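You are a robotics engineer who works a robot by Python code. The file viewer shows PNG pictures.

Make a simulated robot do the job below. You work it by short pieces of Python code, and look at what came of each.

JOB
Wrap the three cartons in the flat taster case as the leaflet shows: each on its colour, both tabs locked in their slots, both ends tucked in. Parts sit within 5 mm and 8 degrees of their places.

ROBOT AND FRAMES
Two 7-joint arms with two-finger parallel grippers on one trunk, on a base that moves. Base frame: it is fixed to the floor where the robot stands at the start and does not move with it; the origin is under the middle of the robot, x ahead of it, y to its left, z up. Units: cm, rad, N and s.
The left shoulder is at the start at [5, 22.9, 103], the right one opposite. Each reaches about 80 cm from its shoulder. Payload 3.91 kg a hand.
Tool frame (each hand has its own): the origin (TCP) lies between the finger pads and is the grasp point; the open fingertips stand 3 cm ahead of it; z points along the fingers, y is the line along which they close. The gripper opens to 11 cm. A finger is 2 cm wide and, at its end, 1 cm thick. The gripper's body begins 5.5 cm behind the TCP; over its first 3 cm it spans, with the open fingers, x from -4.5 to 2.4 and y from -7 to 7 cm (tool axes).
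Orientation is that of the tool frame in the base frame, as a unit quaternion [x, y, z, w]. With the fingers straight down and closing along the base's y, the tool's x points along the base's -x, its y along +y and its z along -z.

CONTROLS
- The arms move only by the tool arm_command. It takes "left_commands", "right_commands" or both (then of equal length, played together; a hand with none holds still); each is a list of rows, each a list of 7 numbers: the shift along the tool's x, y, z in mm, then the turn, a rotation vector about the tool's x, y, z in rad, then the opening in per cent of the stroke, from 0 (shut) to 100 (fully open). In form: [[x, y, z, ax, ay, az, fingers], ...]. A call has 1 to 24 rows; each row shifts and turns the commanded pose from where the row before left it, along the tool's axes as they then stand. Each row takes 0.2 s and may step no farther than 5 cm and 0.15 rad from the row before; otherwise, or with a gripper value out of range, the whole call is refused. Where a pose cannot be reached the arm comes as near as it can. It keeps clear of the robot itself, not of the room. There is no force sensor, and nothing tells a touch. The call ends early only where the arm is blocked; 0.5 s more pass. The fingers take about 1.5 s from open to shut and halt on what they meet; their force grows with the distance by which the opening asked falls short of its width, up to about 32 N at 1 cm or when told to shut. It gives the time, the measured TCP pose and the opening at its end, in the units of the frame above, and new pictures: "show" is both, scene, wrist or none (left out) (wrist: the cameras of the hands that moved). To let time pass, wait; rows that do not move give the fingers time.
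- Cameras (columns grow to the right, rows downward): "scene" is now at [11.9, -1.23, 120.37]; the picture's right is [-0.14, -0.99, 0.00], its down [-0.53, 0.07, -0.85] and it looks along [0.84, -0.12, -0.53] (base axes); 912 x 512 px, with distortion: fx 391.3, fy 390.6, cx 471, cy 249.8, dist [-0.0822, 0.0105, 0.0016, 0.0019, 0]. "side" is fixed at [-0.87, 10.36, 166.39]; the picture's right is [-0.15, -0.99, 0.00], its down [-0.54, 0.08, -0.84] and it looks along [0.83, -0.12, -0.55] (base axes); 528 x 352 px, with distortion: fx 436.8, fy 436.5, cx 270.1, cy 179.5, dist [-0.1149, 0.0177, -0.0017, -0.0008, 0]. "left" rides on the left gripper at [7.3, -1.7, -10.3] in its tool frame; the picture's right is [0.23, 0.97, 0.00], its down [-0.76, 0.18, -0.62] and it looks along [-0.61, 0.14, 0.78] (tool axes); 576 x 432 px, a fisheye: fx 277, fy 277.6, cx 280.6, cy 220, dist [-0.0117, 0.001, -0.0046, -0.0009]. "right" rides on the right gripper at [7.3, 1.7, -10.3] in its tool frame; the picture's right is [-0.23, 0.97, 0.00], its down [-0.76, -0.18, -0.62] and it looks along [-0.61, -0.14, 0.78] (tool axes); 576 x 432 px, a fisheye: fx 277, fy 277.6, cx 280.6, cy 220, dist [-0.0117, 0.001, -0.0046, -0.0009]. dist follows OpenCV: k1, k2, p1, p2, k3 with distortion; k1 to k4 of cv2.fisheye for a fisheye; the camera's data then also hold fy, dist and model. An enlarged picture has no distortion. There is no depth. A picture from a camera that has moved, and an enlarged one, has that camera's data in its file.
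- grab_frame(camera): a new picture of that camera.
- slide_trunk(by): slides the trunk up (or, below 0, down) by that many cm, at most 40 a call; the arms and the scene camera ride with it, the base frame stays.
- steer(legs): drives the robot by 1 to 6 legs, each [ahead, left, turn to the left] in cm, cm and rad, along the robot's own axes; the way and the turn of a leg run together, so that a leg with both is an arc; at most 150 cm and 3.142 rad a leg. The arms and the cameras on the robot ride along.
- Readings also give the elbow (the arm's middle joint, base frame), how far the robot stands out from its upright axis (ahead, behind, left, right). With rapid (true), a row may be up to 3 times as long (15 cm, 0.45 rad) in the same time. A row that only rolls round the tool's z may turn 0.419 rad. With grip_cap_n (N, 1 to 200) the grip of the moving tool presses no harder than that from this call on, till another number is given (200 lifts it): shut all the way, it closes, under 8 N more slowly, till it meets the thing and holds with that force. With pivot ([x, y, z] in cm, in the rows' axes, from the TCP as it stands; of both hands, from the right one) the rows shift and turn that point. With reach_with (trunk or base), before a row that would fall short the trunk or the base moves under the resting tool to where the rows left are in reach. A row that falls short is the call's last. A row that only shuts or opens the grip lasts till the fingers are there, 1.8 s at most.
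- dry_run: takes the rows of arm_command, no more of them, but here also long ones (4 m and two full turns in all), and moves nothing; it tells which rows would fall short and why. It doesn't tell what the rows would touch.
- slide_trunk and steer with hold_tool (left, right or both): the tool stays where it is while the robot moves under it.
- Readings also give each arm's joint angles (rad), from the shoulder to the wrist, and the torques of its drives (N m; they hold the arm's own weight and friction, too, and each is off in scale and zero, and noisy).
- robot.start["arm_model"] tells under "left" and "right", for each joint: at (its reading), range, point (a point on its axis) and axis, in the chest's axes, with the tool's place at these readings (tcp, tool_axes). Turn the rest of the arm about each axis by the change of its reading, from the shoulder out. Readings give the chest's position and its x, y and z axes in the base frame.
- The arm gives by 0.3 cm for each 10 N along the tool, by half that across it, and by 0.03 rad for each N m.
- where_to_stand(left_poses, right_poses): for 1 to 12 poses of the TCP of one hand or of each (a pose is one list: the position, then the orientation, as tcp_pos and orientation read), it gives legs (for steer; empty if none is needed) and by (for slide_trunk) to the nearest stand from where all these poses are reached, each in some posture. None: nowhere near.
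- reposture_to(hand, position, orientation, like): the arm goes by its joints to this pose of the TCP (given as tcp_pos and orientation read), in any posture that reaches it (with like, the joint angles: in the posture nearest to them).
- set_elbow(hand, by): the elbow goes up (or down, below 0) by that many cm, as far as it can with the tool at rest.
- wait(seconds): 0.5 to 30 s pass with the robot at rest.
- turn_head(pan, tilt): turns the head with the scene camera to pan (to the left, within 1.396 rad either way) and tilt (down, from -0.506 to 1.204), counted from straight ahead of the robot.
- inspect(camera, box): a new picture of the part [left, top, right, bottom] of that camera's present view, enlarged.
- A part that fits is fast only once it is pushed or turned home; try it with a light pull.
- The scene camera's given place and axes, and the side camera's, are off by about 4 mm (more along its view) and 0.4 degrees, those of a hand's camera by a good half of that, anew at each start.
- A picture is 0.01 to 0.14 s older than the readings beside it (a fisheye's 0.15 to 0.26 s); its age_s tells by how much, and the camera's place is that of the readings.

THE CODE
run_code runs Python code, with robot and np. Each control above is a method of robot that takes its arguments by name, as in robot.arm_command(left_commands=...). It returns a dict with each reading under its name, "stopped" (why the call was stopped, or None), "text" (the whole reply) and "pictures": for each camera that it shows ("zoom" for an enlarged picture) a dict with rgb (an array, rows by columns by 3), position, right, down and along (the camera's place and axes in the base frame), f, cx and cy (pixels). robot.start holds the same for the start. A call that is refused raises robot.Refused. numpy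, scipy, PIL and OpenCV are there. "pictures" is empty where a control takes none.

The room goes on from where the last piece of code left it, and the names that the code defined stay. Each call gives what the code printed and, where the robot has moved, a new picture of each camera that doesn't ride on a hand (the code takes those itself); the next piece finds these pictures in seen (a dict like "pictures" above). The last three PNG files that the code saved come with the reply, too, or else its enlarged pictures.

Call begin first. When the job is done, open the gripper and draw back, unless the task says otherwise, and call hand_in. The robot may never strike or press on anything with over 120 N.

Request:
begin()

```text
The code runs in /workdir/runs/start0.
time_s: 0.0
left_tcp_pos: [31.53, 15.75, 110.83]
left_orientation: [-0.001, 1.0, 0.0, -0.001]
left_finger_gap: 10.97
left_joint angles: [2.103, 0.717, -1.251, 1.913, -0.908, 2.011, -1.724]
left_joint torques: [9.97, -0.09, 4.69, -2.66, 0.08, -0.07, -0.05]
left_elbow: [25.7, 41.76, 116.12]
right_tcp_pos: [39.01, -14.58, 119.51]
right_orientation: [0.0, 1.0, -0.001, 0.0]
right_finger_gap: 10.98
right_joint angles: [2.447, 0.501, -1.682, 1.368, -0.845, 2.011, -2.15]
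right_joint torques: [8.43, -0.57, 4.76, -2.38, -0.09, 0.0, -0.1]
right_elbow: [23.01, -35.89, 124.52]
trunk travel left (down, up): [-25.0, 25.3]
robot x, y, heading: [-0.18, 0.08, -0.002]
stands out: [43.7, 29.5, 48.5, 42.6]
chest position: [0.02, -0.02, 103.06]
chest axes: [[1.0, 0.0, 0.0], [0.0, 1.0, 0.0], [0.0, 0.0, 1.0]]
head pan, tilt: [-0.136, 0.564]
at 0 s; pictures: scene, side
```

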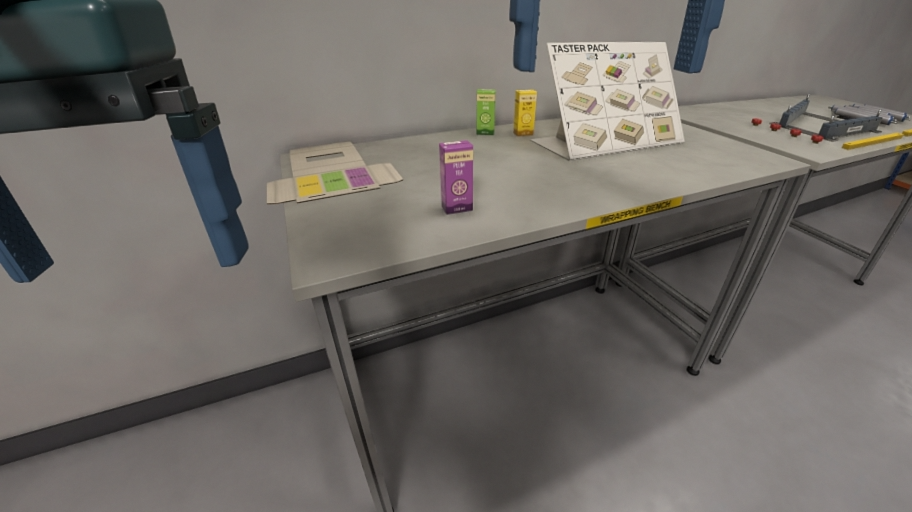

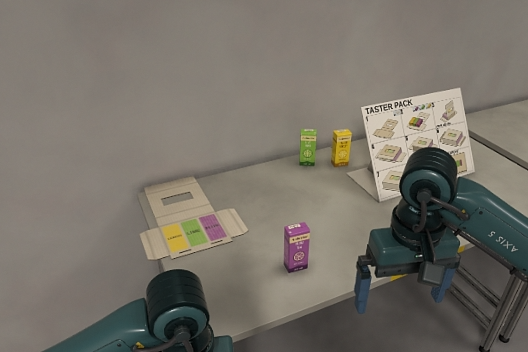

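```python
print(robot.start.keys())
print(robot.start["arm_model"])
r=robot.inspect(camera="scene", box=[530,30,700,170]); print(r["text"])
r=robot.inspect(camera="scene", box=[255,125,415,215])
r=robot.inspect(camera="side", box=[130,165,260,270])
```

```text
dict_keys(['stopped', 'text', 'time_s', 'left_tcp_pos', 'left_orientation', 'left_finger_gap', 'left_joint angles', 'left_joint torques', 'left_elbow', 'right_tcp_pos', 'right_orientation', 'right_finger_gap', 'right_joint angles', 'right_joint torques', 'right_elbow', 'trunk travel left (down, up)', 'robot x, y, heading', 'stands out', 'chest position', 'chest axes', 'head pan, tilt', 'pictures', 'arm_model'])
{'left': {'at': [2.10347, 0.71785, -1.25105, 1.91218, -0.90757, 2.00992, -1.72404], 'range': [[-1.15192, 2.96706], [-0.40143, 2.56563], [-2.56563, 2.56563], [0.03491, 2.51327], [-2.86234, 2.86234], [-2.00713, 2.00713], [-3.00197, 3.00197]], 'point': [[5.0, 16.46, 0.0], [5.0, 22.9, 0.0], [11.03, 29.02, 3.56], [25.87, 41.86, 13.03], [28.69, 34.04, 18.24], [31.53, 15.8, 26.92], [31.53, 15.8, 21.42]], 'axis': [[0.0, -1.0, 0.0], [-0.5078, 0.0, 0.8615], [-0.6489, -0.6577, -0.3825], [0.6602, -0.2367, -0.7128], [-0.1392, 0.894, -0.4259], [0.9881, 0.154, 0.0003], [-0.0004, 0.0007, 1.0]], 'slides': [False, False, False, False, False, False, False], 'tcp': [31.53, 15.79, 7.92], 'tool_axes': [[-1.0, -0.0013, -0.0004], [-0.0013, 1.0, -0.0007], [0.0004, -0.0007, -1.0]]}, 'right': {'at': [2.4466, 0.50056, -1.6818, 1.36799, -0.84526, 2.00992, -2.15025], 'range': [[-1.15192, 2.96706], [-0.40143, 2.56563], [-2.56563, 2.56563], [0.03491, 2.51327], [-2.86234, 2.86234], [-2.00713, 2.00713], [-3.00197, 3.00197]], 'point': [[5.0, -16.46, 0.0], [5.0, -22.9, 0.0], [10.22, -27.36, 6.27], [23.2, -36.03, 21.48], [28.9, -30.05, 26.76],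 [39.01, -14.6, 35.44], [39.01, -14.6, 29.94]], 'axis': [[0.0, -1.0, 0.0], [0.7681, 0.0, -0.6403], [0.5618, -0.4799, 0.6739], [-0.7294, 0.0971, 0.6772], [0.4956, 0.7574, 0.4252], [-0.8367, 0.5476, 0.0], [0.0, 0.0, -1.0]], 'slides': [False, False, False, False, False, False, False], 'tcp': [39.01, -14.61, 16.44], 'tool_axes': [[-1.0, 0.0, 0.0], [0.0, 1.0, 0.0], [0.0, 0.0, -1.0]]}}
3.36 times; it has an f, cx and cy of its own
at 0 s; pictures: 002_zoom.png, 003_zoom.png, 004_zoom.png
```

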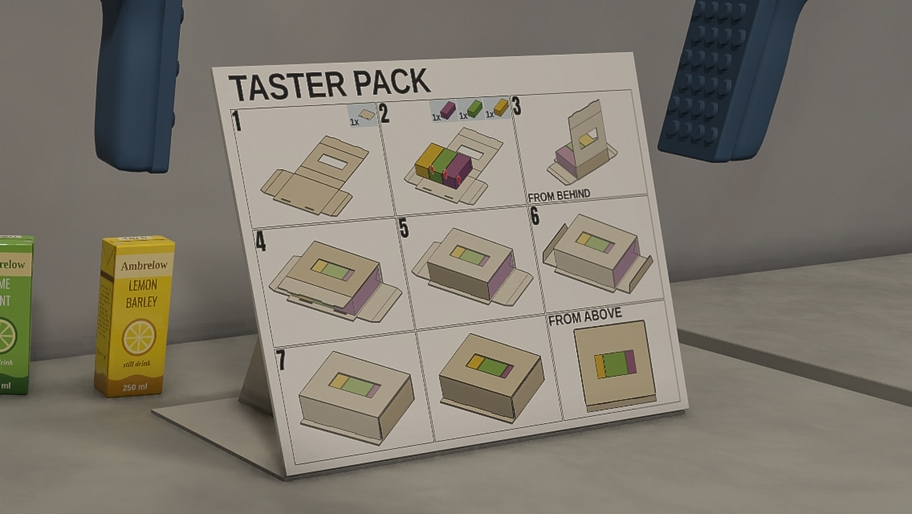

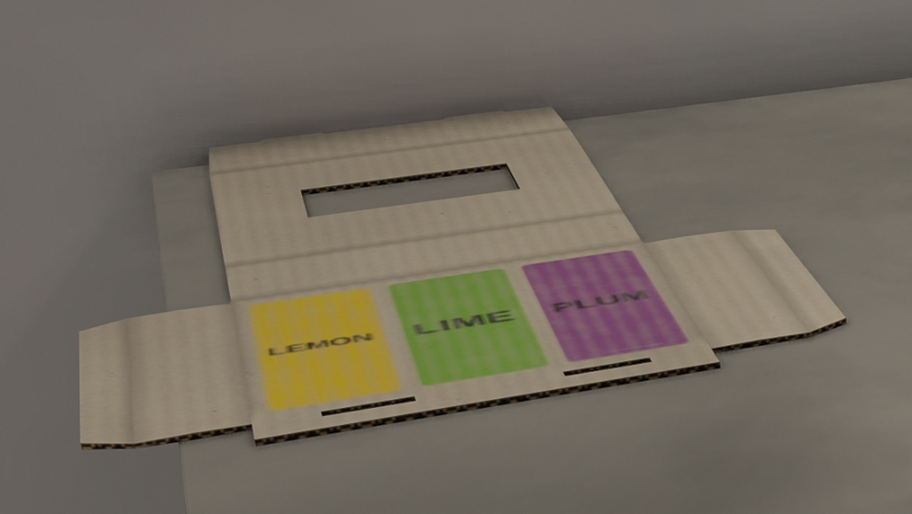

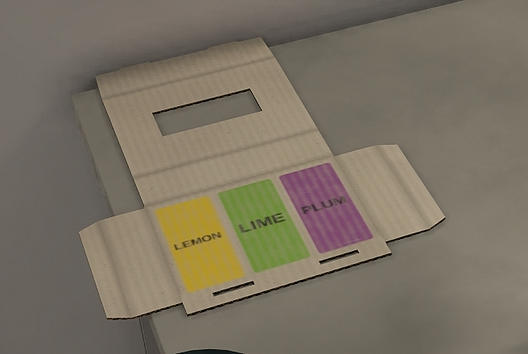

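```python
r=robot.inspect(camera="scene", box=[555,50,665,90])
r=robot.inspect(camera="scene", box=[560,78,678,122])
r=robot.inspect(camera="scene", box=[565,108,685,160])
```

```text
at 0 s; pictures: 005_zoom.png, 006_zoom.png, 007_zoom.png
```

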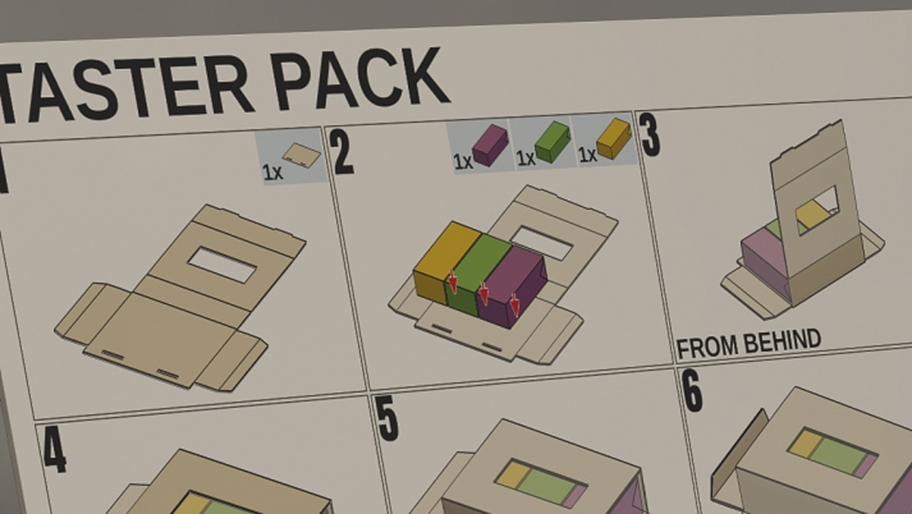

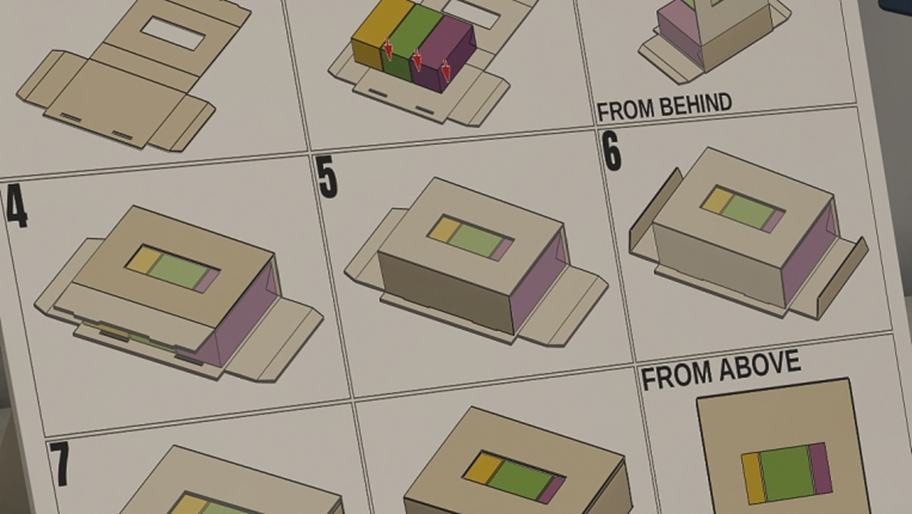

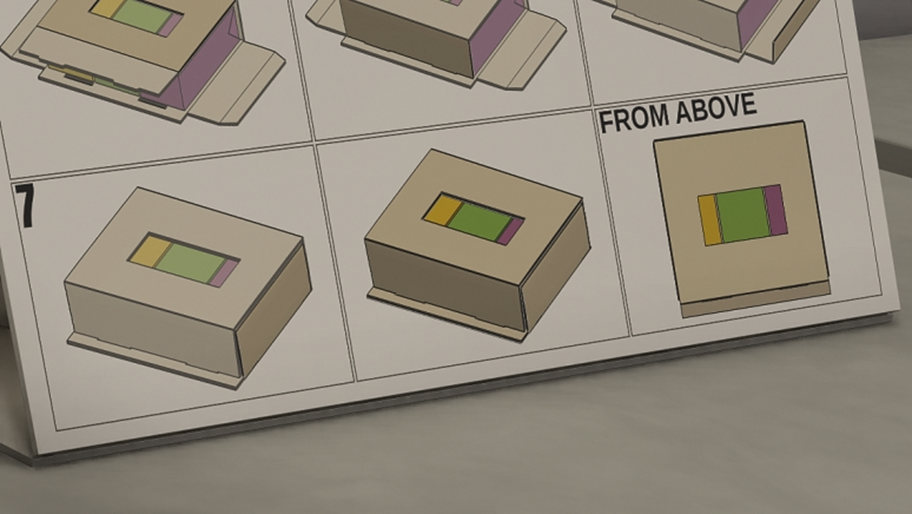

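```python
import cv2, time
from PIL import Image
from scipy.spatial.transform import Rotation as R
np.set_printoptions(precision=2, suppress=True, linewidth=160)
P=robot.start["pictures"]
for k,v in P.items(): print(k,{a:(b if a!='rgb' else b.shape) for a,b in v.items()})
z=r["pictures"]["zoom"]; print({a:(b if a!='rgb' else b.shape) for a,b in z.items()})
import os; print(os.listdir('.'))
```

```text
scene {'position': array([ 11.9 ,  -1.23, 120.37]), 'right': array([-0.14, -0.99,  0.  ]), 'down': array([-0.53,  0.07, -0.85]), 'along': array([ 0.84, -0.12, -0.53]), 'f': 391.3, 'cx': 471.0, 'cy': 249.8, 'fy': 390.6, 'dist': array([-0.08,  0.01,  0.  ,  0.  ,  0.  ]), 'model': 'radial', 'age_s': 0.036, 'rgb': (512, 912, 3)}
right {'position': array([ 31.64, -12.86, 129.62]), 'right': array([ 0.23,  0.97, -0.  ]), 'down': array([ 0.76, -0.18,  0.62]), 'along': array([ 0.61, -0.14, -0.78]), 'f': 277.0, 'cx': 280.6, 'cy': 220.0, 'fy': 277.6, 'dist': array([-0.01,  0.  , -0.  , -0.  ]), 'model': 'fisheye', 'age_s': 0.228, 'rgb': (432, 576, 3)}
left {'position': array([ 24.11,  14.16, 121.13]), 'right': array([-0.23,  0.97, -0.  ]), 'down': array([0.76, 0.18, 0.62]), 'along': array([ 0.61,  0.14, -0.78]), 'f': 277.0, 'cx': 280.6, 'cy': 220.0, 'fy': 277.6, 'dist': array([-0.01,  0.  , -0.  , -0.  ]), 'model': 'fisheye', 'age_s': 0.235, 'rgb': (432, 576, 3)}
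side {'position': array([ -0.87,  10.36, 166.39]), 'right': array([-0.15, -0.99,  0.  ]), 'down': array([-0.54,  0.08, -0.84]), 'along': array([ 0.83, -0.12, -0.55]), 'f': 436.8, 'cx': 270.1, 'cy': 179.5, 'fy': 436.5, 'dist': array([-0.11,  0.02, -0.  , -0.  ,  0.  ]), 'model': 'radial', 'age_s': 0.094, 'rgb': (352, 528, 3)}
{'position': array([ 11.9 ,  -1.23, 120.37]), 'right': array([-0.14, -0.99,  0.  ]), 'down': array([-0.53,  0.07, -0.85]), 'along': array([ 0.84, -0.12, -0.53]), 'f': 2819.6, 'cx': -683.1, 'cy': 1115.4, 'age_s': 0.036, 'rgb': (514, 912, 3)}
['now.json', '.link', '.new', '.mark', '.shown', 'printed.txt', 'pics']
at 0 s; pictures: none, as the robot has not moved
```

```python
def camR(c):
    M=np.array([c['right'],c['down'],c['along']],float).T
    U,_,Vt=np.linalg.svd(M); return U@Vt
def K(c): return np.array([[c['f'],0,c['cx']],[0,c.get('fy',c['f']),c['cy']],[0,0,1.]])
def ray(c,uv):
    p=np.array(uv,float).reshape(-1,1,2)
    if c.get('model')=='fisheye': n=cv2.fisheye.undistortPoints(p,K(c),np.array(c['dist'],float))
    elif c.get('model')=='radial': n=cv2.undistortPointsIter(p,K(c),np.array(c['dist'],float),None,None,(3,100,1e-9))
    else: n=(p-[c['cx'],c['cy']])/[c['f'],c.get('fy',c['f'])]
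    n=n.reshape(-1,2); d=np.c_[n,np.ones(len(n))]@camR(c).T
    d/=np.linalg.norm(d,axis=1)[:,None]
    return d[0] if np.ndim(uv)==1 else d
def proj(c,X):
    X=np.array(X,float); one=X.ndim==1
    Y=(X.reshape(-1,3)-c['position'])@camR(c)
    if c.get('model')=='fisheye': u=cv2.fisheye.projectPoints(Y.reshape(-1,1,3),np.zeros(3),np.zeros(3),K(c),np.array(c['dist'],float))[0]
    elif c.get('model')=='radial': u=cv2.projectPoints(Y.reshape(-1,1,3),np.zeros(3),np.zeros(3),K(c),np.array(c['dist'],float))[0]
    else: u=Y[:,:2]/Y[:,2:]*[c['f'],c.get('fy',c['f'])]+[c['cx'],c['cy']]
    u=u.reshape(-1,2); return u[0] if one else u
def onz(c,uv,z):
    d=ray(c,uv); o=np.array(c['position'])
    if d.ndim==1: return o+d*(z-o[2])/d[2]
    return o+d*((z-o[2])/d[:,2])[:,None]
def tri(*obs):
    A=np.zeros((3,3));b=np.zeros(3)
    for c,uv in obs:
        d=ray(c,uv);M=np.eye(3)-np.outer(d,d);A+=M;b+=M@c['position']
    X=np.linalg.solve(A,b)
    res=[np.linalg.norm(np.cross(X-c['position'],ray(c,uv))) for c,uv in obs]
    return X,np.round(res,2)
def zoom(cam,box):
    return robot.inspect(camera=cam,box=[int(b) for b in box])["pictures"]["zoom"]
def save(c,name): Image.fromarray(c['rgb'] if isinstance(c,dict) else c).save(name+'.png')
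za=zoom("scene",[255,125,415,215]); zb=zoom("side",[130,165,260,270])
pairs={'baseFL':((256,438),(187,312)),'baseFR':((720,363),(391,251)),'Lflap_f':((80,443),(106,317)),'Lflap_b':((80,331),(80,232)),'Rflap_f':((846,318),(445,217)),'Rflap_b':((776,230),(398,145)),'lidL':((210,148),(96,77)),'lidR':((553,107),(262,37)),'win_fl':((307,217),(162,136)),'win_fr':((519,189),(262,111)),'win_bl':((301,191),(151,112)),'win_br':((507,165),(252,88)),'tableBL':((152,171),(72,93))}
for k,(a,b) in pairs.items(): print(k,*tri((za,a),(zb,b)))
```

```text
baseFL [84.78 23.49 87.94] [0.17 0.17]
baseFR [89.52  7.39 87.94] [0.08 0.08]
Lflap_f [85.2  29.63 87.91] [0.21 0.21]
Lflap_b [95.48 32.61 88.16] [0.19 0.19]
Rflap_f [92.87  2.6  88.17] [0.08 0.08]
Rflap_b [103.3    5.73  88.28] [0.08 0.08]
lidL [118.3   33.39  88.35] [0.21 0.21]
lidR [123.06  17.74  88.36] [0.13 0.13]
win_fl [107.94  26.65  88.2 ] [0.17 0.17]
win_fr [110.38  17.73  88.28] [0.14 0.14]
win_bl [112.14  27.89  88.03] [0.2 0.2]
win_br [114.32  18.75  88.23] [0.05 0.05]
tableBL [116.38  35.56  87.98] [0.12 0.12]
at 0 s; pictures: 008_zoom.png, 009_zoom.png
```

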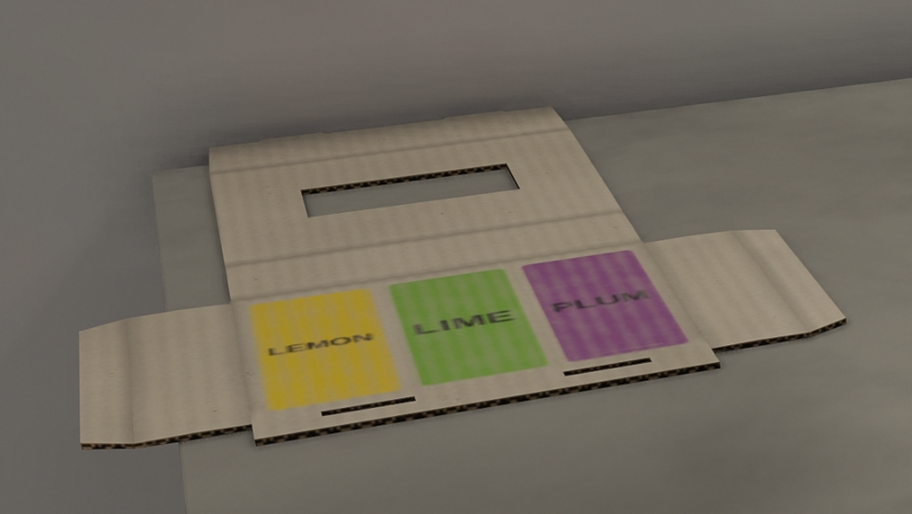

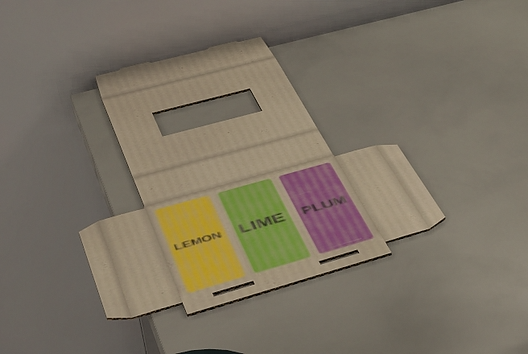

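```python
S=P['scene'];D=P['side']
for k,uv in {'FL':(292,291),'FR':(810,168),'BL':(283,153),'back':(470,129),'frontmid':(600,218),'plumL':(445,214),'plumR':(473,210),'limeL':(477,135),'limeR':(494,135),'lemL':(516,136),'lemR':(533,135),'leafL':(571,159),'leafR':(685,142),'leafBL':(531,141)}.items(): print(k,onz(S,uv,87.8))
z1=zoom("scene",[420,130,500,220]); z2=zoom("scene",[465,80,550,145]); z3=zoom("side",[260,110,380,280])
```

```text
FL [55.89 17.3  87.8 ]
FR [  90.52 -100.14   87.8 ]
BL [118.19  35.18  87.8 ]
back [132.67 -17.49  87.8 ]
frontmid [ 70.46 -32.78  87.8 ]
plumL [75.72 -5.21 87.8 ]
plumR [ 76.63 -10.5   87.8 ]
limeL [125.76 -18.65  87.8 ]
limeR [125.09 -23.63  87.8 ]
lemL [123.25 -29.85  87.8 ]
lemR [123.69 -35.12  87.8 ]
leafL [101.77 -38.82  87.8 ]
leafR [113.11 -78.22  87.8 ]
leafBL [117.83 -32.9   87.8 ]
at 0 s; pictures: 010_zoom.png, 011_zoom.png, 012_zoom.png
```

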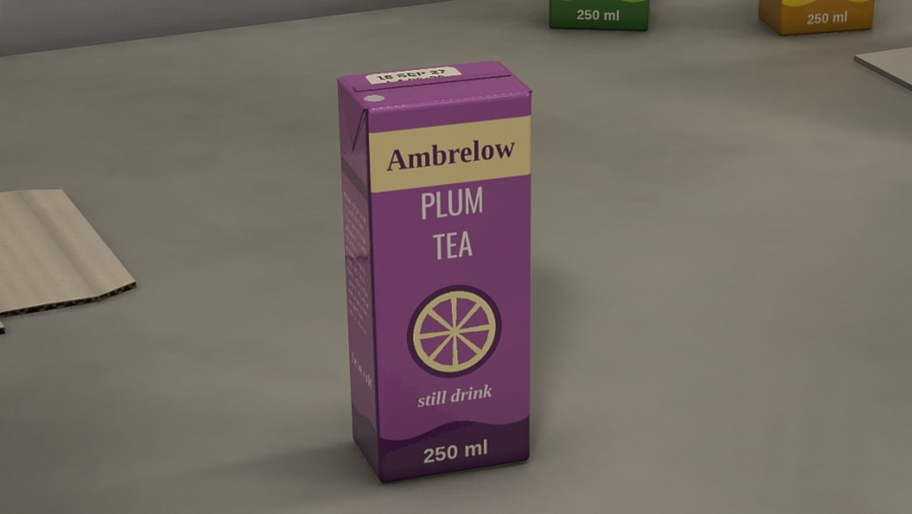

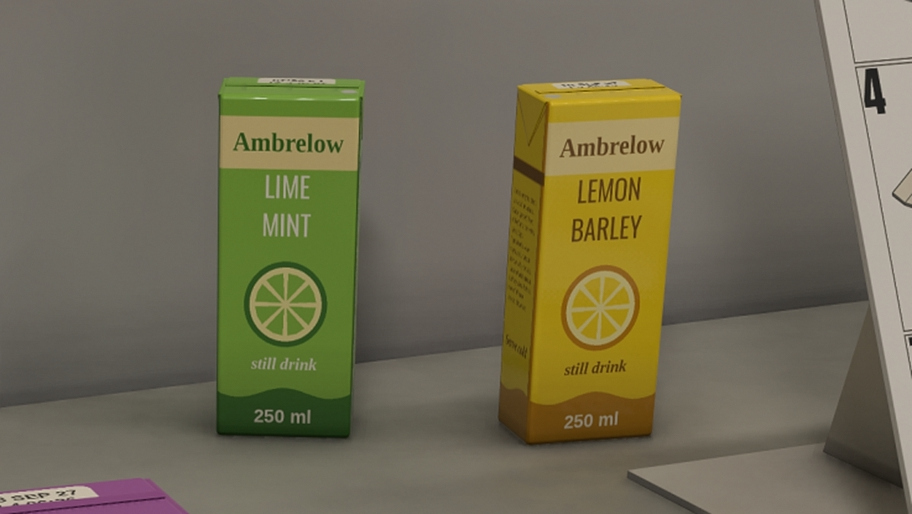

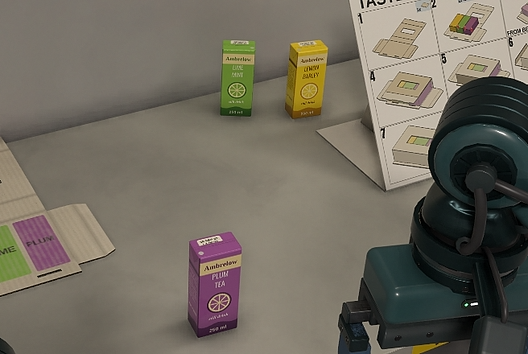

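```python
AM=robot.start['arm_model']
def fk(h,q,full=False):
    m=AM[h]; Rm=np.eye(3); t=np.zeros(3); pts=[];axs=[]
    for i in range(7):
        a=np.array(m['axis'][i]);a=a/np.linalg.norm(a);p=np.array(m['point'][i])
        pts.append(Rm@p+t);axs.append(Rm@a)
        Ri=R.from_rotvec(a*(q[i]-m['at'][i])).as_matrix()
        t=Rm@(p-Ri@p)+t; Rm=Rm@Ri
    pos=Rm@np.array(m['tcp'])+t; Rt=Rm@np.array(m['tool_axes']).T
    return (pos,Rt,np.array(pts),np.array(axs)) if full else (pos,Rt)
ST=dict(robot.start)
def upd(r):
    for k,v in r.items():
        if k not in('pictures',): ST[k]=v
    if r.get('stopped'): print('STOPPED:',r['stopped'])
    return r
r=upd(robot.turn_head(pan=0,tilt=1.2)); print(r['text']); save(r['pictures']['scene'],'a')
```

```text
time_s: 1.4
left_tcp_pos: [31.53, 15.74, 110.83]
left_orientation: [-0.001, 1.0, 0.0, -0.001]
left_finger_gap: 10.97
left_joint angles: [2.103, 0.717, -1.251, 1.913, -0.908, 2.011, -1.724]
left_joint torques: [9.95, -0.09, 4.77, -2.61, 0.09, -0.07, -0.05]
left_elbow: [25.7, 41.76, 116.12]
right_tcp_pos: [39.01, -14.58, 119.51]
right_orientation: [0.0, 1.0, -0.001, 0.0]
right_finger_gap: 10.98
right_joint angles: [2.447, 0.501, -1.682, 1.368, -0.845, 2.011, -2.15]
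right_joint torques: [8.42, -0.69, 4.65, -2.33, -0.07, 0.0, -0.08]
right_elbow: [23.01, -35.89, 124.52]
trunk travel left (down, up): [-25.0, 25.3]
robot x, y, heading: [-0.18, 0.08, -0.002]
stands out: [43.7, 29.5, 48.5, 42.6]
chest position: [0.02, -0.02, 103.06]
chest axes: [[1.0, 0.0, 0.0], [0.0, 1.0, 0.0], [0.0, 0.0, 1.0]]
head pan, tilt: [0.0, 1.199]
at 1 s; pictures: scene, side, a.png
```

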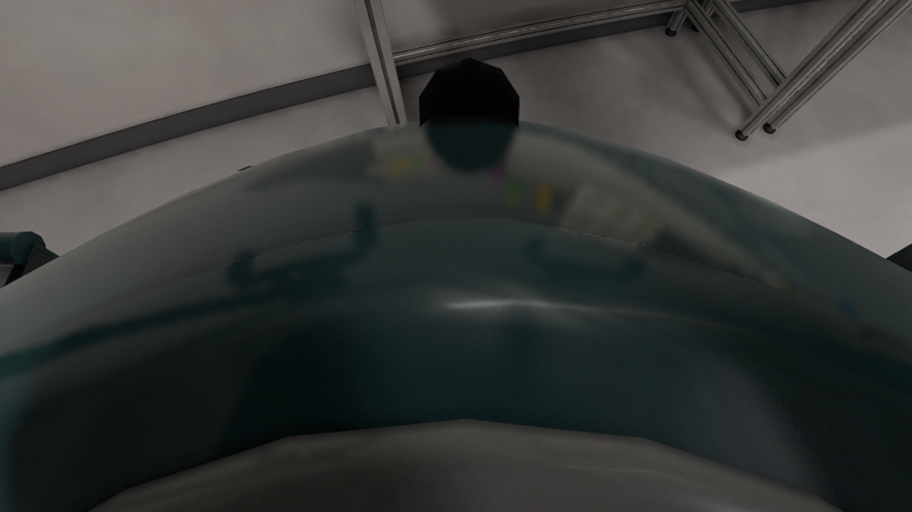

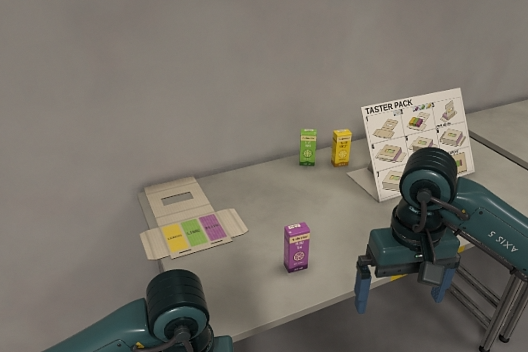

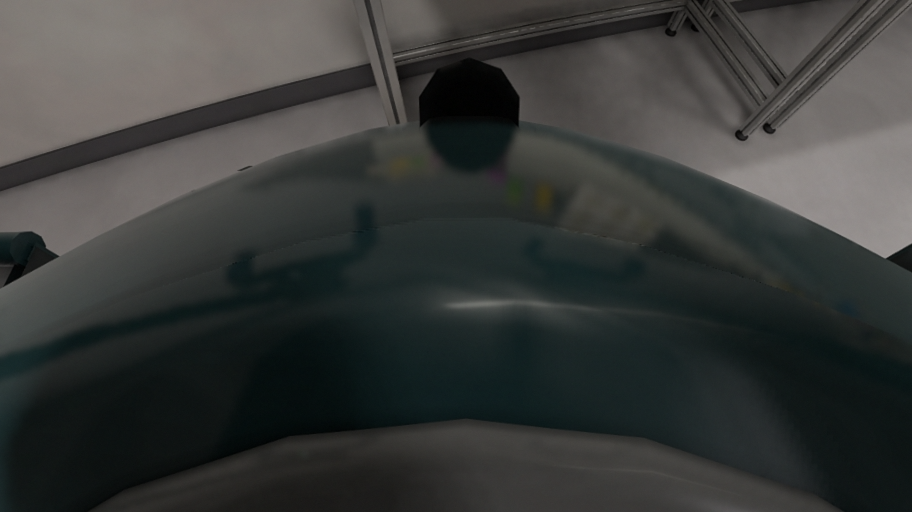

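```python
TH=0.287
O=np.array([56.0,17.3,0.])
RT=R.from_euler('z',TH).as_matrix()
def W(p): return np.array(p,float)@RT.T+O          # table -> base
def T(p): return (np.array(p,float)-O)@RT            # base -> table
CMD={}
def meas(h): return np.array(ST[h+'_tcp_pos'],float), R.from_quat(ST[h+'_orientation']).as_matrix()
def sync(h=None):
    for k in ([h] if h else ['left','right']): CMD[k]=meas(k)
GR={'left':100.,'right':100.}
def ori(z,x):
    z=np.array(z,float);z/=np.linalg.norm(z);x=np.array(x,float);x-=z*(x@z);x/=np.linalg.norm(x)
    return np.array([x,np.cross(z,x),z]).T
def mkrows(start,wps,g0,step=3.,astep=0.12):
    # wps: list of (pos,Rm,grip or None) in base frame
    p,Rm=start; rows=[]; g=g0
    for (p1,R1,g1) in wps:
        if p1 is None: p1=p
        if R1 is None: R1=Rm
        if g1 is None: g1=g
        rv=R.from_matrix(Rm.T@R1).as_rotvec()
        n=max(1,int(np.ceil(max(np.linalg.norm(p1-p)/step,np.linalg.norm(rv)/astep)-1e-6)))
        p0,R0=p,Rm
        for i in range(1,n+1):
            pn=p0+(p1-p0)*i/n; Rn=R0@R.from_rotvec(rv*i/n).as_matrix()
            rows.append([float(a) for a in (*(Rm.T@(pn-p)*10),*R.from_matrix(Rm.T@Rn).as_rotvec(),g+(g1-g)*i/n)])
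            p,Rm=pn,Rn
        g=g1
    return rows,(p,Rm),g
def play(start,rows):
    p,Rm=start
    for r_ in rows:
        p=p+Rm@np.array(r_[:3])/10; Rm=Rm@R.from_rotvec(r_[3:6]).as_matrix()
    return p,Rm
def status(hs=('left','right')):
    for h in hs:
        p,Rm=meas(h); pc,Rc=CMD[h]
        print(h,'T',T(p),'z',RT.T@Rm[:,2],'x',RT.T@Rm[:,0],'gap',ST[h+'_finger_gap'],'err',(p-pc)@RT,round(np.linalg.norm(R.from_matrix(Rc.T@Rm).as_rotvec()),3),'q',np.array(ST[h+'_joint angles']))
def runrows(rows,quiet=False,**kw):
    n=max(len(v) for v in rows.values())
    for h in rows:
        while len(rows[h])<n: rows[h].append([0,0,0,0,0,0,rows[h][-1][6]])
    for i in range(0,n,24):
        a={h+'_commands':rows[h][i:i+24] for h in rows}
        r=upd(robot.arm_command(**a,**kw))
        for h in rows:
            CMD[h]=play(CMD[h],rows[h][i:i+24]); GR[h]=rows[h][i:i+24][-1][6]
        if r.get('stopped'):
            print(r['text'][:600]); status(rows.keys())
            for h in rows: sync(h)
            raise RuntimeError('stopped')
    if not quiet: status(rows.keys())
    return r
def tw(wps): # table-frame waypoints to base
    out=[]
    for w in wps:
        w=list(w)+[None]*(3-len(w))
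        out.append((None if w[0] is None else W(w[0]),None if w[1] is None else RT@w[1],w[2]))
    return out
def go(h,*wps,step=3.,astep=0.12,**kw):
    rows,_,_=mkrows(CMD[h],tw(wps),GR[h],step,astep)
    return runrows({h:rows},**kw)
def dry(h,*wps):
    rows,_,_=mkrows(CMD[h],tw(wps),GR[h],100,3)
    r=robot.dry_run(**{h+'_commands':rows}); print(r['text']); return r
def grip(h,cm,**kw):
    return runrows({h:[[0,0,0,0,0,0,float(np.clip(cm/11*100,0,100))]]},**kw)
def cp(h): return T(CMD[h][0])
def cR(h): return RT.T@CMD[h][1]
def grab(cam): return robot.grab_frame(camera=cam)['pictures'][cam]
upd(robot.turn_head(pan=0,tilt=0.6))
upd(robot.slide_trunk(by=12)); sync(); status()
Rl=ori([-0.8,-0.0,-0.6],[-0.6,0,0.8])
dry('left',(cp('left')+[8,0,-10],RT.T@Rl))
save(grab('left'),'a');save(grab('right'),'b')
```

```text
left T [-23.83   5.47 122.87] z [-0. -0. -1.] x [-0.96  0.28  0.  ] gap 10.97 err [0. 0. 0.] 0.0 q [ 2.1   0.72 -1.25  1.91 -0.91  2.01 -1.72]
right T [-25.39 -25.82 131.31] z [-0. -0. -1.] x [-0.96  0.28  0.  ] gap 10.98 err [0. 0. 0.] 0.0 q [ 2.45  0.5  -1.68  1.37 -0.84  2.01 -2.15]
every row is in reach
at 5 s; pictures: scene, side, a.png, b.png
```

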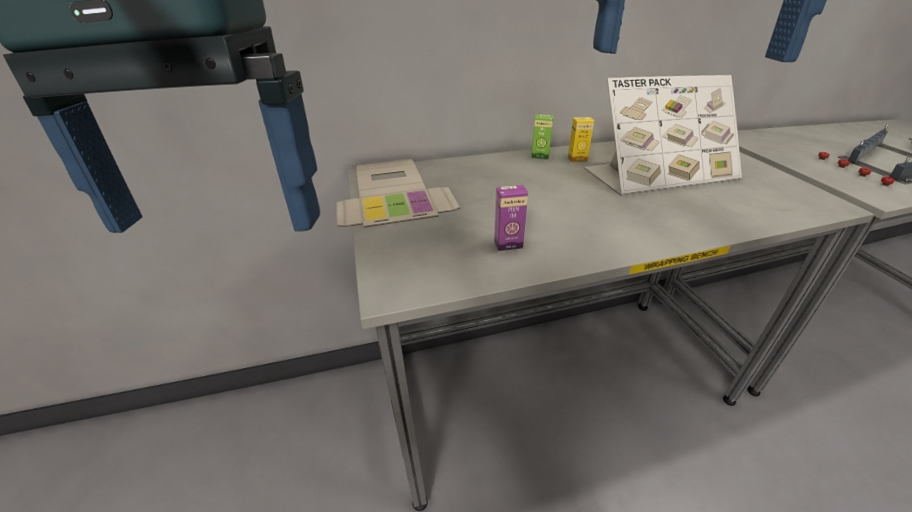

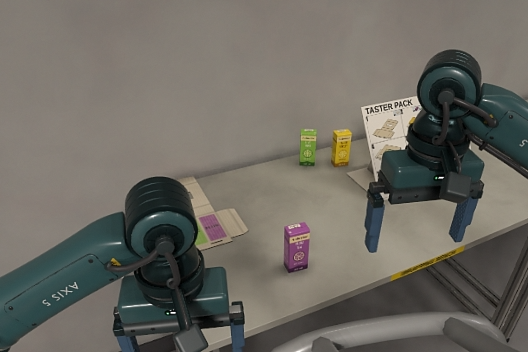

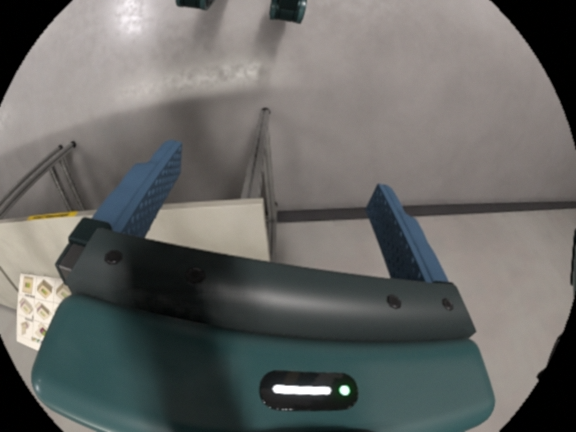

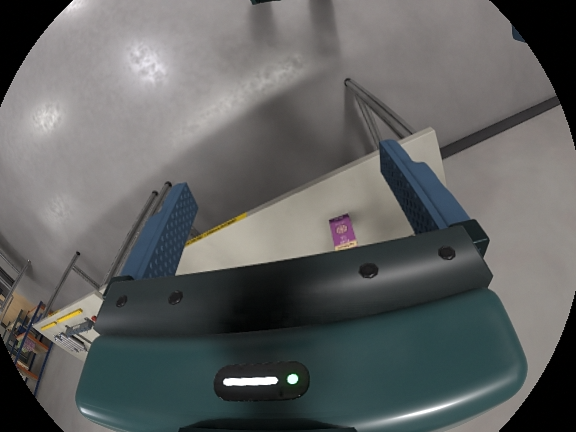

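```python
p0=cp('left').copy();R0=cR('left').copy()
go('left',(p0+[8,0,-10],RT.T@Rl))
c=grab('left');save(c,'a'); print(c['position'],c['along'],ST['stands out'])
```

```text
left T [-16.23   5.44 113.09] z [-0.76  0.22 -0.61] x [-0.59  0.18  0.79] gap 10.97 err [-0.4  -0.03  0.22] 0.016 q [ 2.3   0.29 -2.56  1.35 -0.22  2.01 -2.62]
[ 42.61  16.3  125.02] [-0.25  0.14 -0.96] [59.5, 29.5, 37.8, 42.6]
at 7 s; pictures: scene, side, a.png
```

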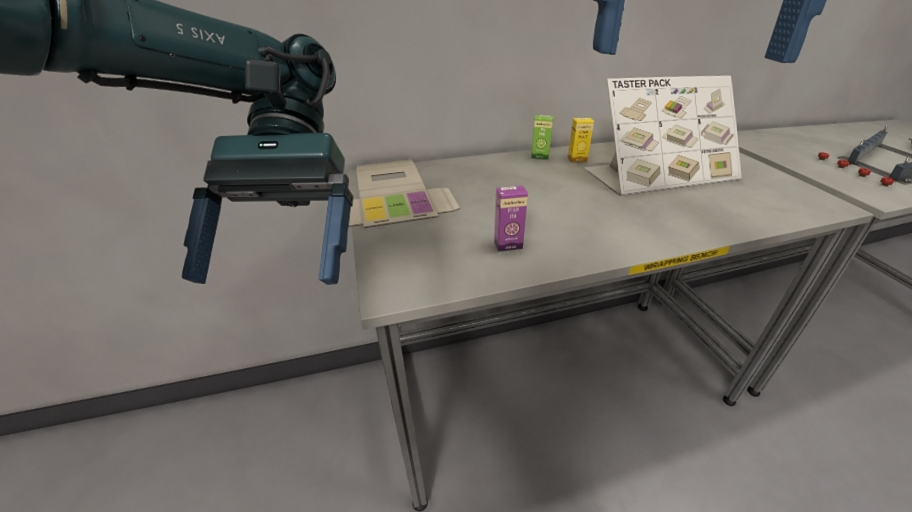

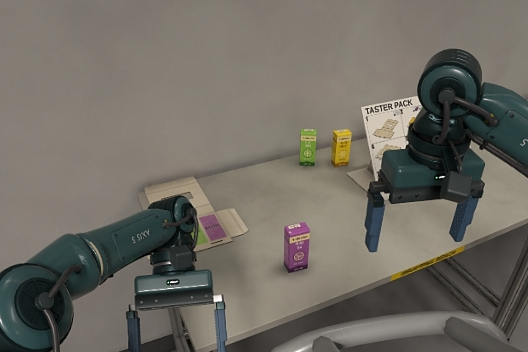

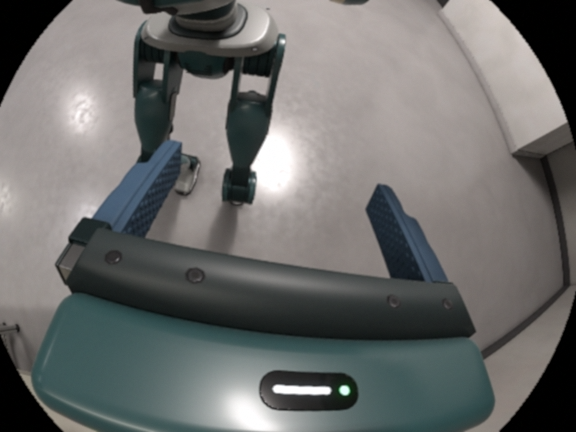

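```python
c1=c
dry('left',(T([30,45,100]),RT.T@ori([-0.45,-0.7,-0.55],[-0.3,-0.45,0.85])))
go('left',(T([34,35,106]),RT.T@ori([-0.6,-0.45,-0.6],[-0.5,-0.4,0.8])))
c2=grab('left');save(c2,'a'); print(c2['position'],c2['along'],ST['stands out'])
```

```text
every row is in reach
left T [-16.11  23.37 106.28] z [-0.72 -0.28 -0.63] x [-0.59 -0.23  0.77] gap 10.97 err [-0.02  0.16  0.28] 0.017 q [ 2.17  1.19 -2.25  1.58 -0.61  1.95 -2.08]
[ 37.57  35.86 118.36] [-0.26 -0.02 -0.96] [50.8, 29.5, 57.4, 42.7]
at 9 s; pictures: scene, side, a.png
```

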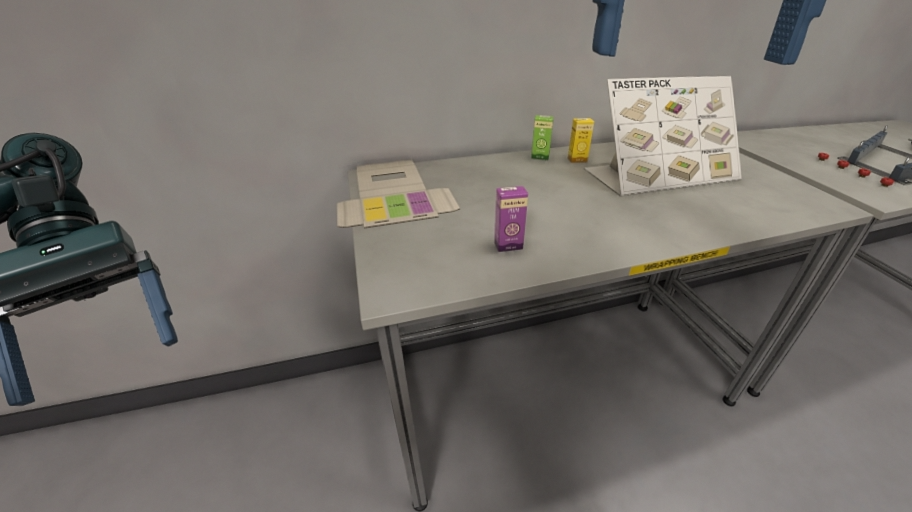

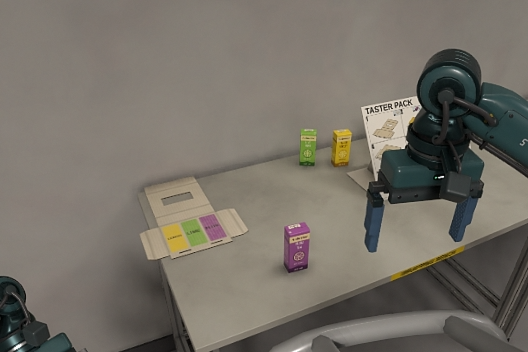

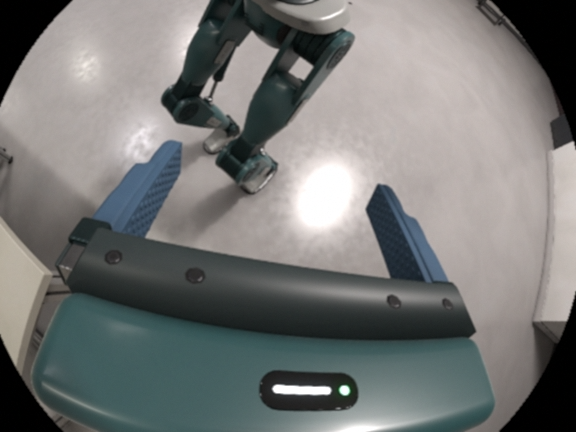

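```python
for k,a,b in [('lknee',(239,200),(233,175)),('rknee',(150,175),(172,110)),('pelvis front',(208,53),(270,15)),('pelvis l',(262,50),(325,30))]:
    print(k,*tri((c1,a),(c2,b)))
for x in (10,15,20): print(x,[proj(c1,[x,0,z]) for z in (70,80,90,100)])
go('left',(T([33,22,120]),R0))
print(ST['stands out'])
```

```text
lknee [16.76 14.27 38.83] [0.32 0.32]
rknee [ 17.28 -14.23  45.57] [1.73 1.73]
pelvis front [-2.38  1.45 80.9 ] [0.41 0.41]
pelvis l [-5.7  13.06 82.6 ] [0.56 0.56]
10 [array([189.32, 124.03]), array([183.95,  98.02]), array([177.63,  64.03]), array([170.71,  19.6 ])]
15 [array([183.28, 142.53]), array([176.28, 118.09]), array([167.56,  85.21]), array([157.1 ,  40.42])]
20 [array([177.21, 162.47]), array([168.45, 140.28]), array([157.  , 109.51]), array([142.16,  65.73])]
left T [-21.21  10.92 120.25] z [ 0.01 -0.   -1.  ] x [-0.96  0.28 -0.01] gap 10.97 err [-0.48 -0.1   0.25] 0.017 q [ 2.56  0.92 -1.9   2.   -0.85  1.77 -2.08]
[43.7, 29.5, 53.1, 42.6]
at 11 s; pictures: scene, side
```

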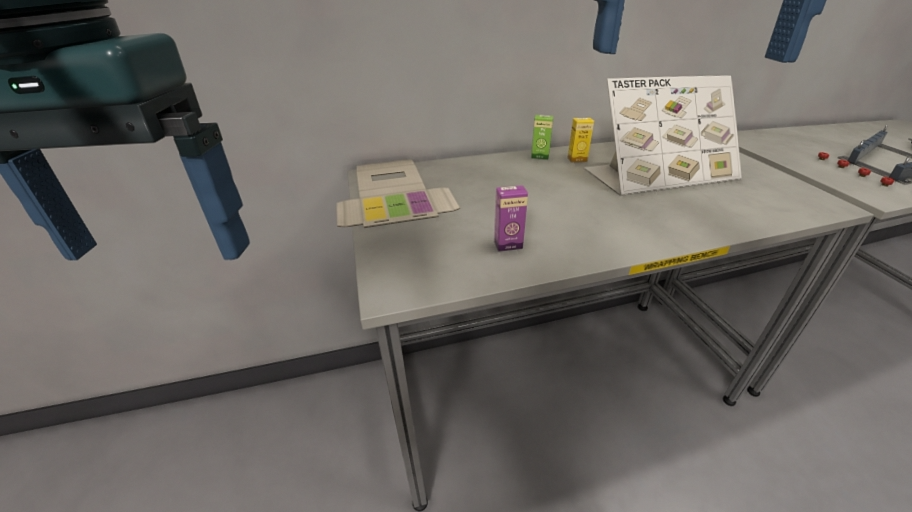

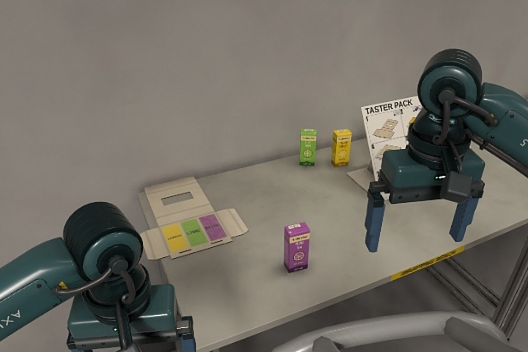

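```python
def base():
    x,y,a=ST['robot x, y, heading']; p=T([x,y,0]); return np.array([p[0],p[1],a-TH])
def drive(u,v,a=0.,**kw):
    b=base(); d=np.array([u,v])-b[:2]; da=a-b[2]
    legs=[]
    if abs(da)>0.01: legs.append([0,0,float(da)]); h=a
    else: h=b[2]
    c,s=np.cos(h),np.sin(h)
    if np.linalg.norm(d)>0.2: legs.append([float(c*d[0]+s*d[1]),float(-s*d[0]+c*d[1]),0])
    r=upd(robot.steer(legs=legs,**kw)); sync(); print('base',base(),'chest',T(ST['chest position'])); return r
print(base())
drive(-24,-26); upd(robot.turn_head(pan=0.1,tilt=0.65)); status()
```

```text
[-58.76  -0.61  -0.29]
base [-23.86 -25.88  -0.  ] chest [-23.92 -26.01 114.96]
left T [  8.85  -4.5  120.08] z [ 0.02 -0.   -1.  ] x [-1.    0.   -0.02] gap 10.97 err [ 0.1 -0.2 -0.1] 0.0 q [ 2.56  0.92 -1.9   2.   -0.85  1.77 -2.08]
right T [ 15.1  -40.77 131.39] z [-0.  0. -1.] x [-1.  0.  0.] gap 10.98 err [ 0.02  0.02 -0.11] 0.0 q [ 2.45  0.5  -1.68  1.37 -0.84  2.01 -2.15]
at 16 s; pictures: scene, side
```

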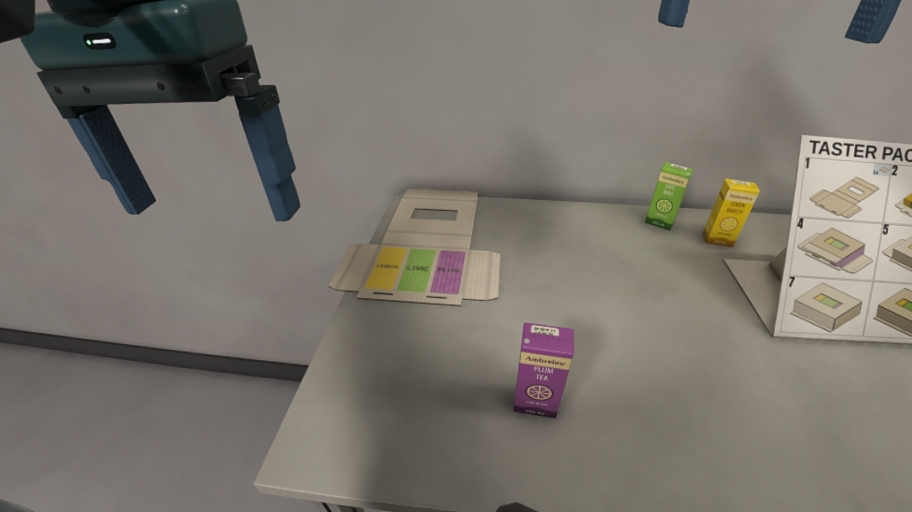

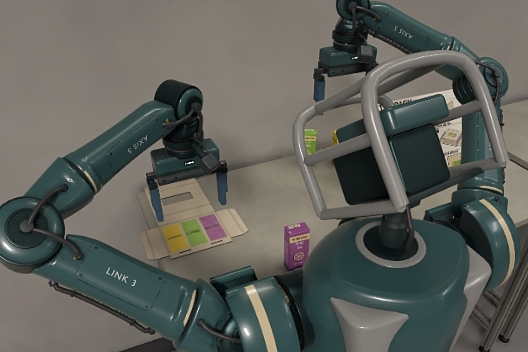

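```python
r=upd(robot.turn_head(pan=-0.75,tilt=0.45)); S=r['pictures']['scene']
print(proj(S,W([28,-67,88])),proj(S,W([28,-107,88])),proj(S,W([38,-67,118])))
```

```text
[450.19 347.89] [577.26 272.34] [405.24 169.53]
at 18 s; pictures: scene, side
```

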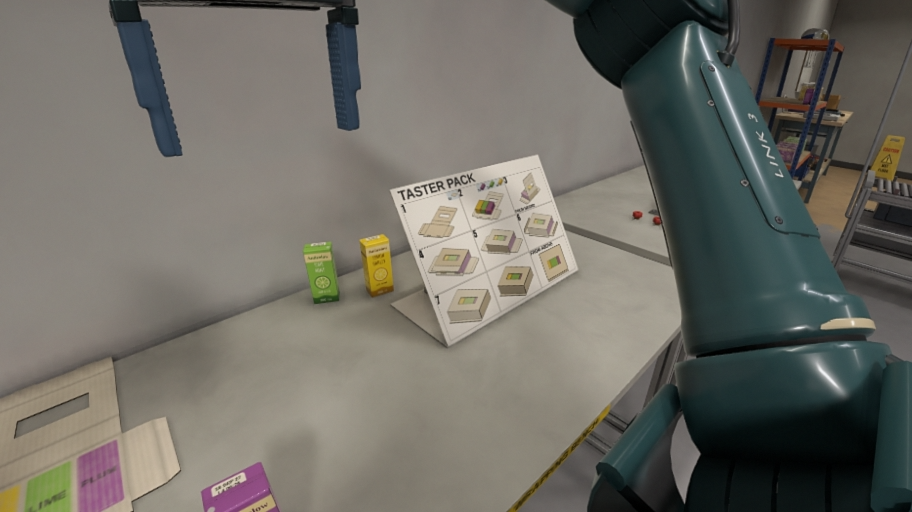

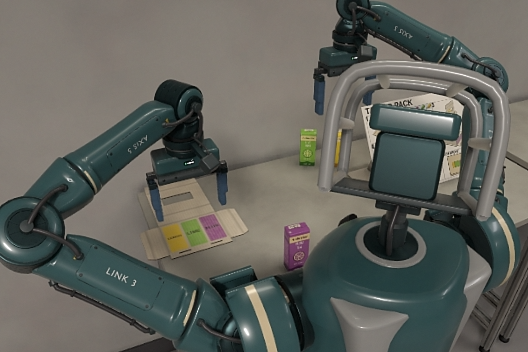

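```python
zoom('scene',[440,170,550,232]); zoom('scene',[420,205,565,287]); zoom('scene',[435,245,575,330])
```

```text
at 18 s; pictures: 035_zoom.png, 036_zoom.png, 037_zoom.png
```

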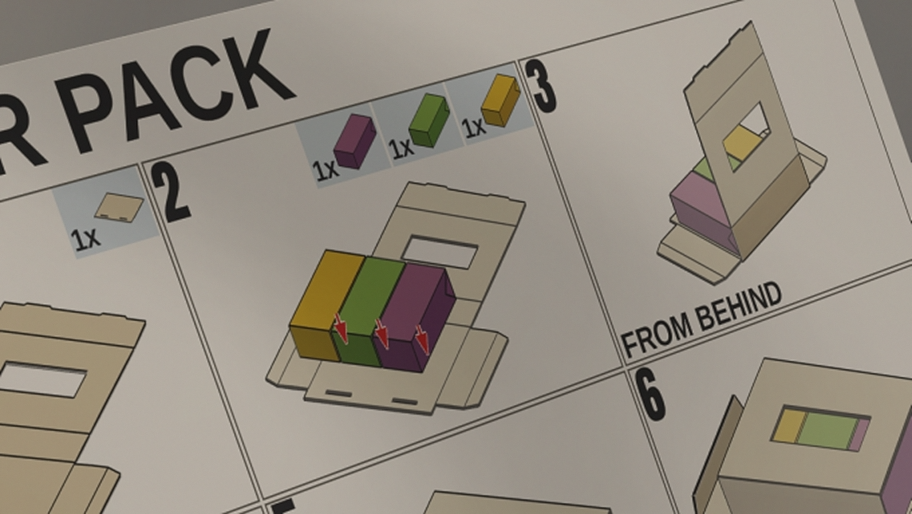

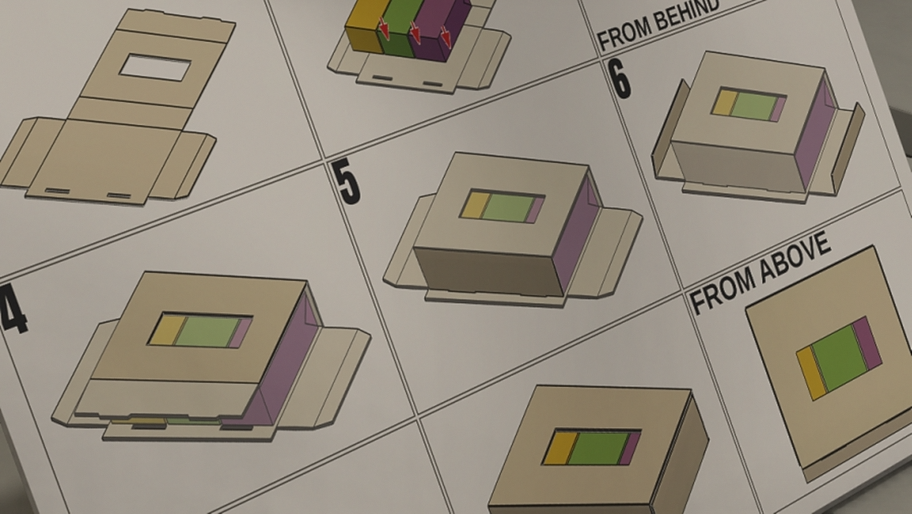

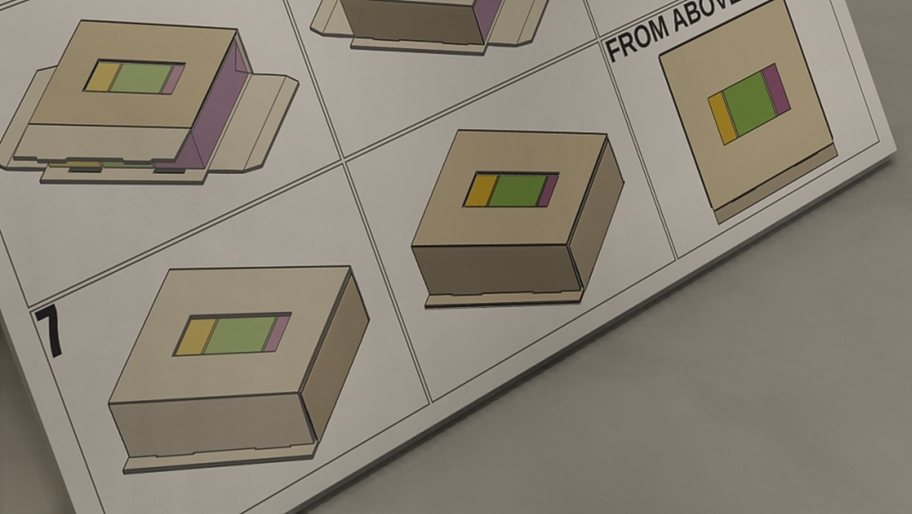

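```python
upd(robot.turn_head(pan=0.2,tilt=0.65))
def Rd(tilt=0.,yaw=0.,roll=0.):
    # tool down, camera on robot side; tilt>0 points the fingers toward +u (turned by yaw); roll about tool z
    return R.from_euler('z',yaw,degrees=True).as_matrix()@R.from_euler('y',-tilt,degrees=True).as_matrix()@np.diag([-1.,1,-1])@R.from_euler('z',roll,degrees=True).as_matrix()
def ortho(c,u0,u1,v0,v1,z,s=30,grid=1,name=None):
    us=u1-(np.arange(int((u1-u0)*s))+.5)/s; vs=v1-(np.arange(int((v1-v0)*s))+.5)/s
    U,V=np.meshgrid(us,vs,indexing='ij'); X=W(np.c_[U.ravel(),V.ravel(),np.full(U.size,z)])
    uv=proj(c,X).reshape(*U.shape,2).astype(np.float32)
    im=cv2.remap(np.ascontiguousarray(c['rgb']),uv[...,0],uv[...,1],cv2.INTER_CUBIC); raw=im.copy()
    if grid:
        for u in np.arange(np.ceil(u0/grid)*grid,u1,grid):
            y=int(round((u1-u)*s-.5)); cv2.line(im,(0,y),(8,y),(255,0,0),1); cv2.putText(im,'%g'%u,(9,y+4),0,.38,(255,255,0),1)
        for v in np.arange(np.ceil(v0/grid)*grid,v1,grid):
            x=int(round((v1-v)*s-.5)); cv2.line(im,(x,0),(x,8),(255,0,0),1); cv2.putText(im,'%g'%v,(x-9,20),0,.38,(255,255,0),1)
    if name: save(im,name)
    return raw
def zat(cam,pts,margin=8,c=None):
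    c=c or grab(cam); uv=proj(c,W(pts)).reshape(-1,2); h,w=c['rgb'].shape[:2]
    return zoom(cam,[max(0,uv[:,0].min()-margin),max(0,uv[:,1].min()-margin),min(w,uv[:,0].max()+margin),min(h,uv[:,1].max()+margin)])
sync()
dry('left',([38,-10,108],Rd(30,0)))
go('left',([38,-10,108],Rd(30,0)))
c=grab('left');save(c,'a')
z=zat('left',[[28,5,88],[28,-26,88],[45,5,88],[45,-26,88]],c=c);save(z,'b')
ortho(z,27,50,-27,6,88.1,s=30,name='c',grid=2);
```

```text
every row is in reach
left T [ 37.95 -10.   107.91] z [ 0.5   0.01 -0.87] x [-0.87 -0.   -0.5 ] gap 10.97 err [-0.05 -0.   -0.09] 0.006 q [ 2.07  0.5  -2.04  1.43 -1.52  1.1  -2.21]
at 22 s; pictures: scene, side, a.png, b.png, c.png
```

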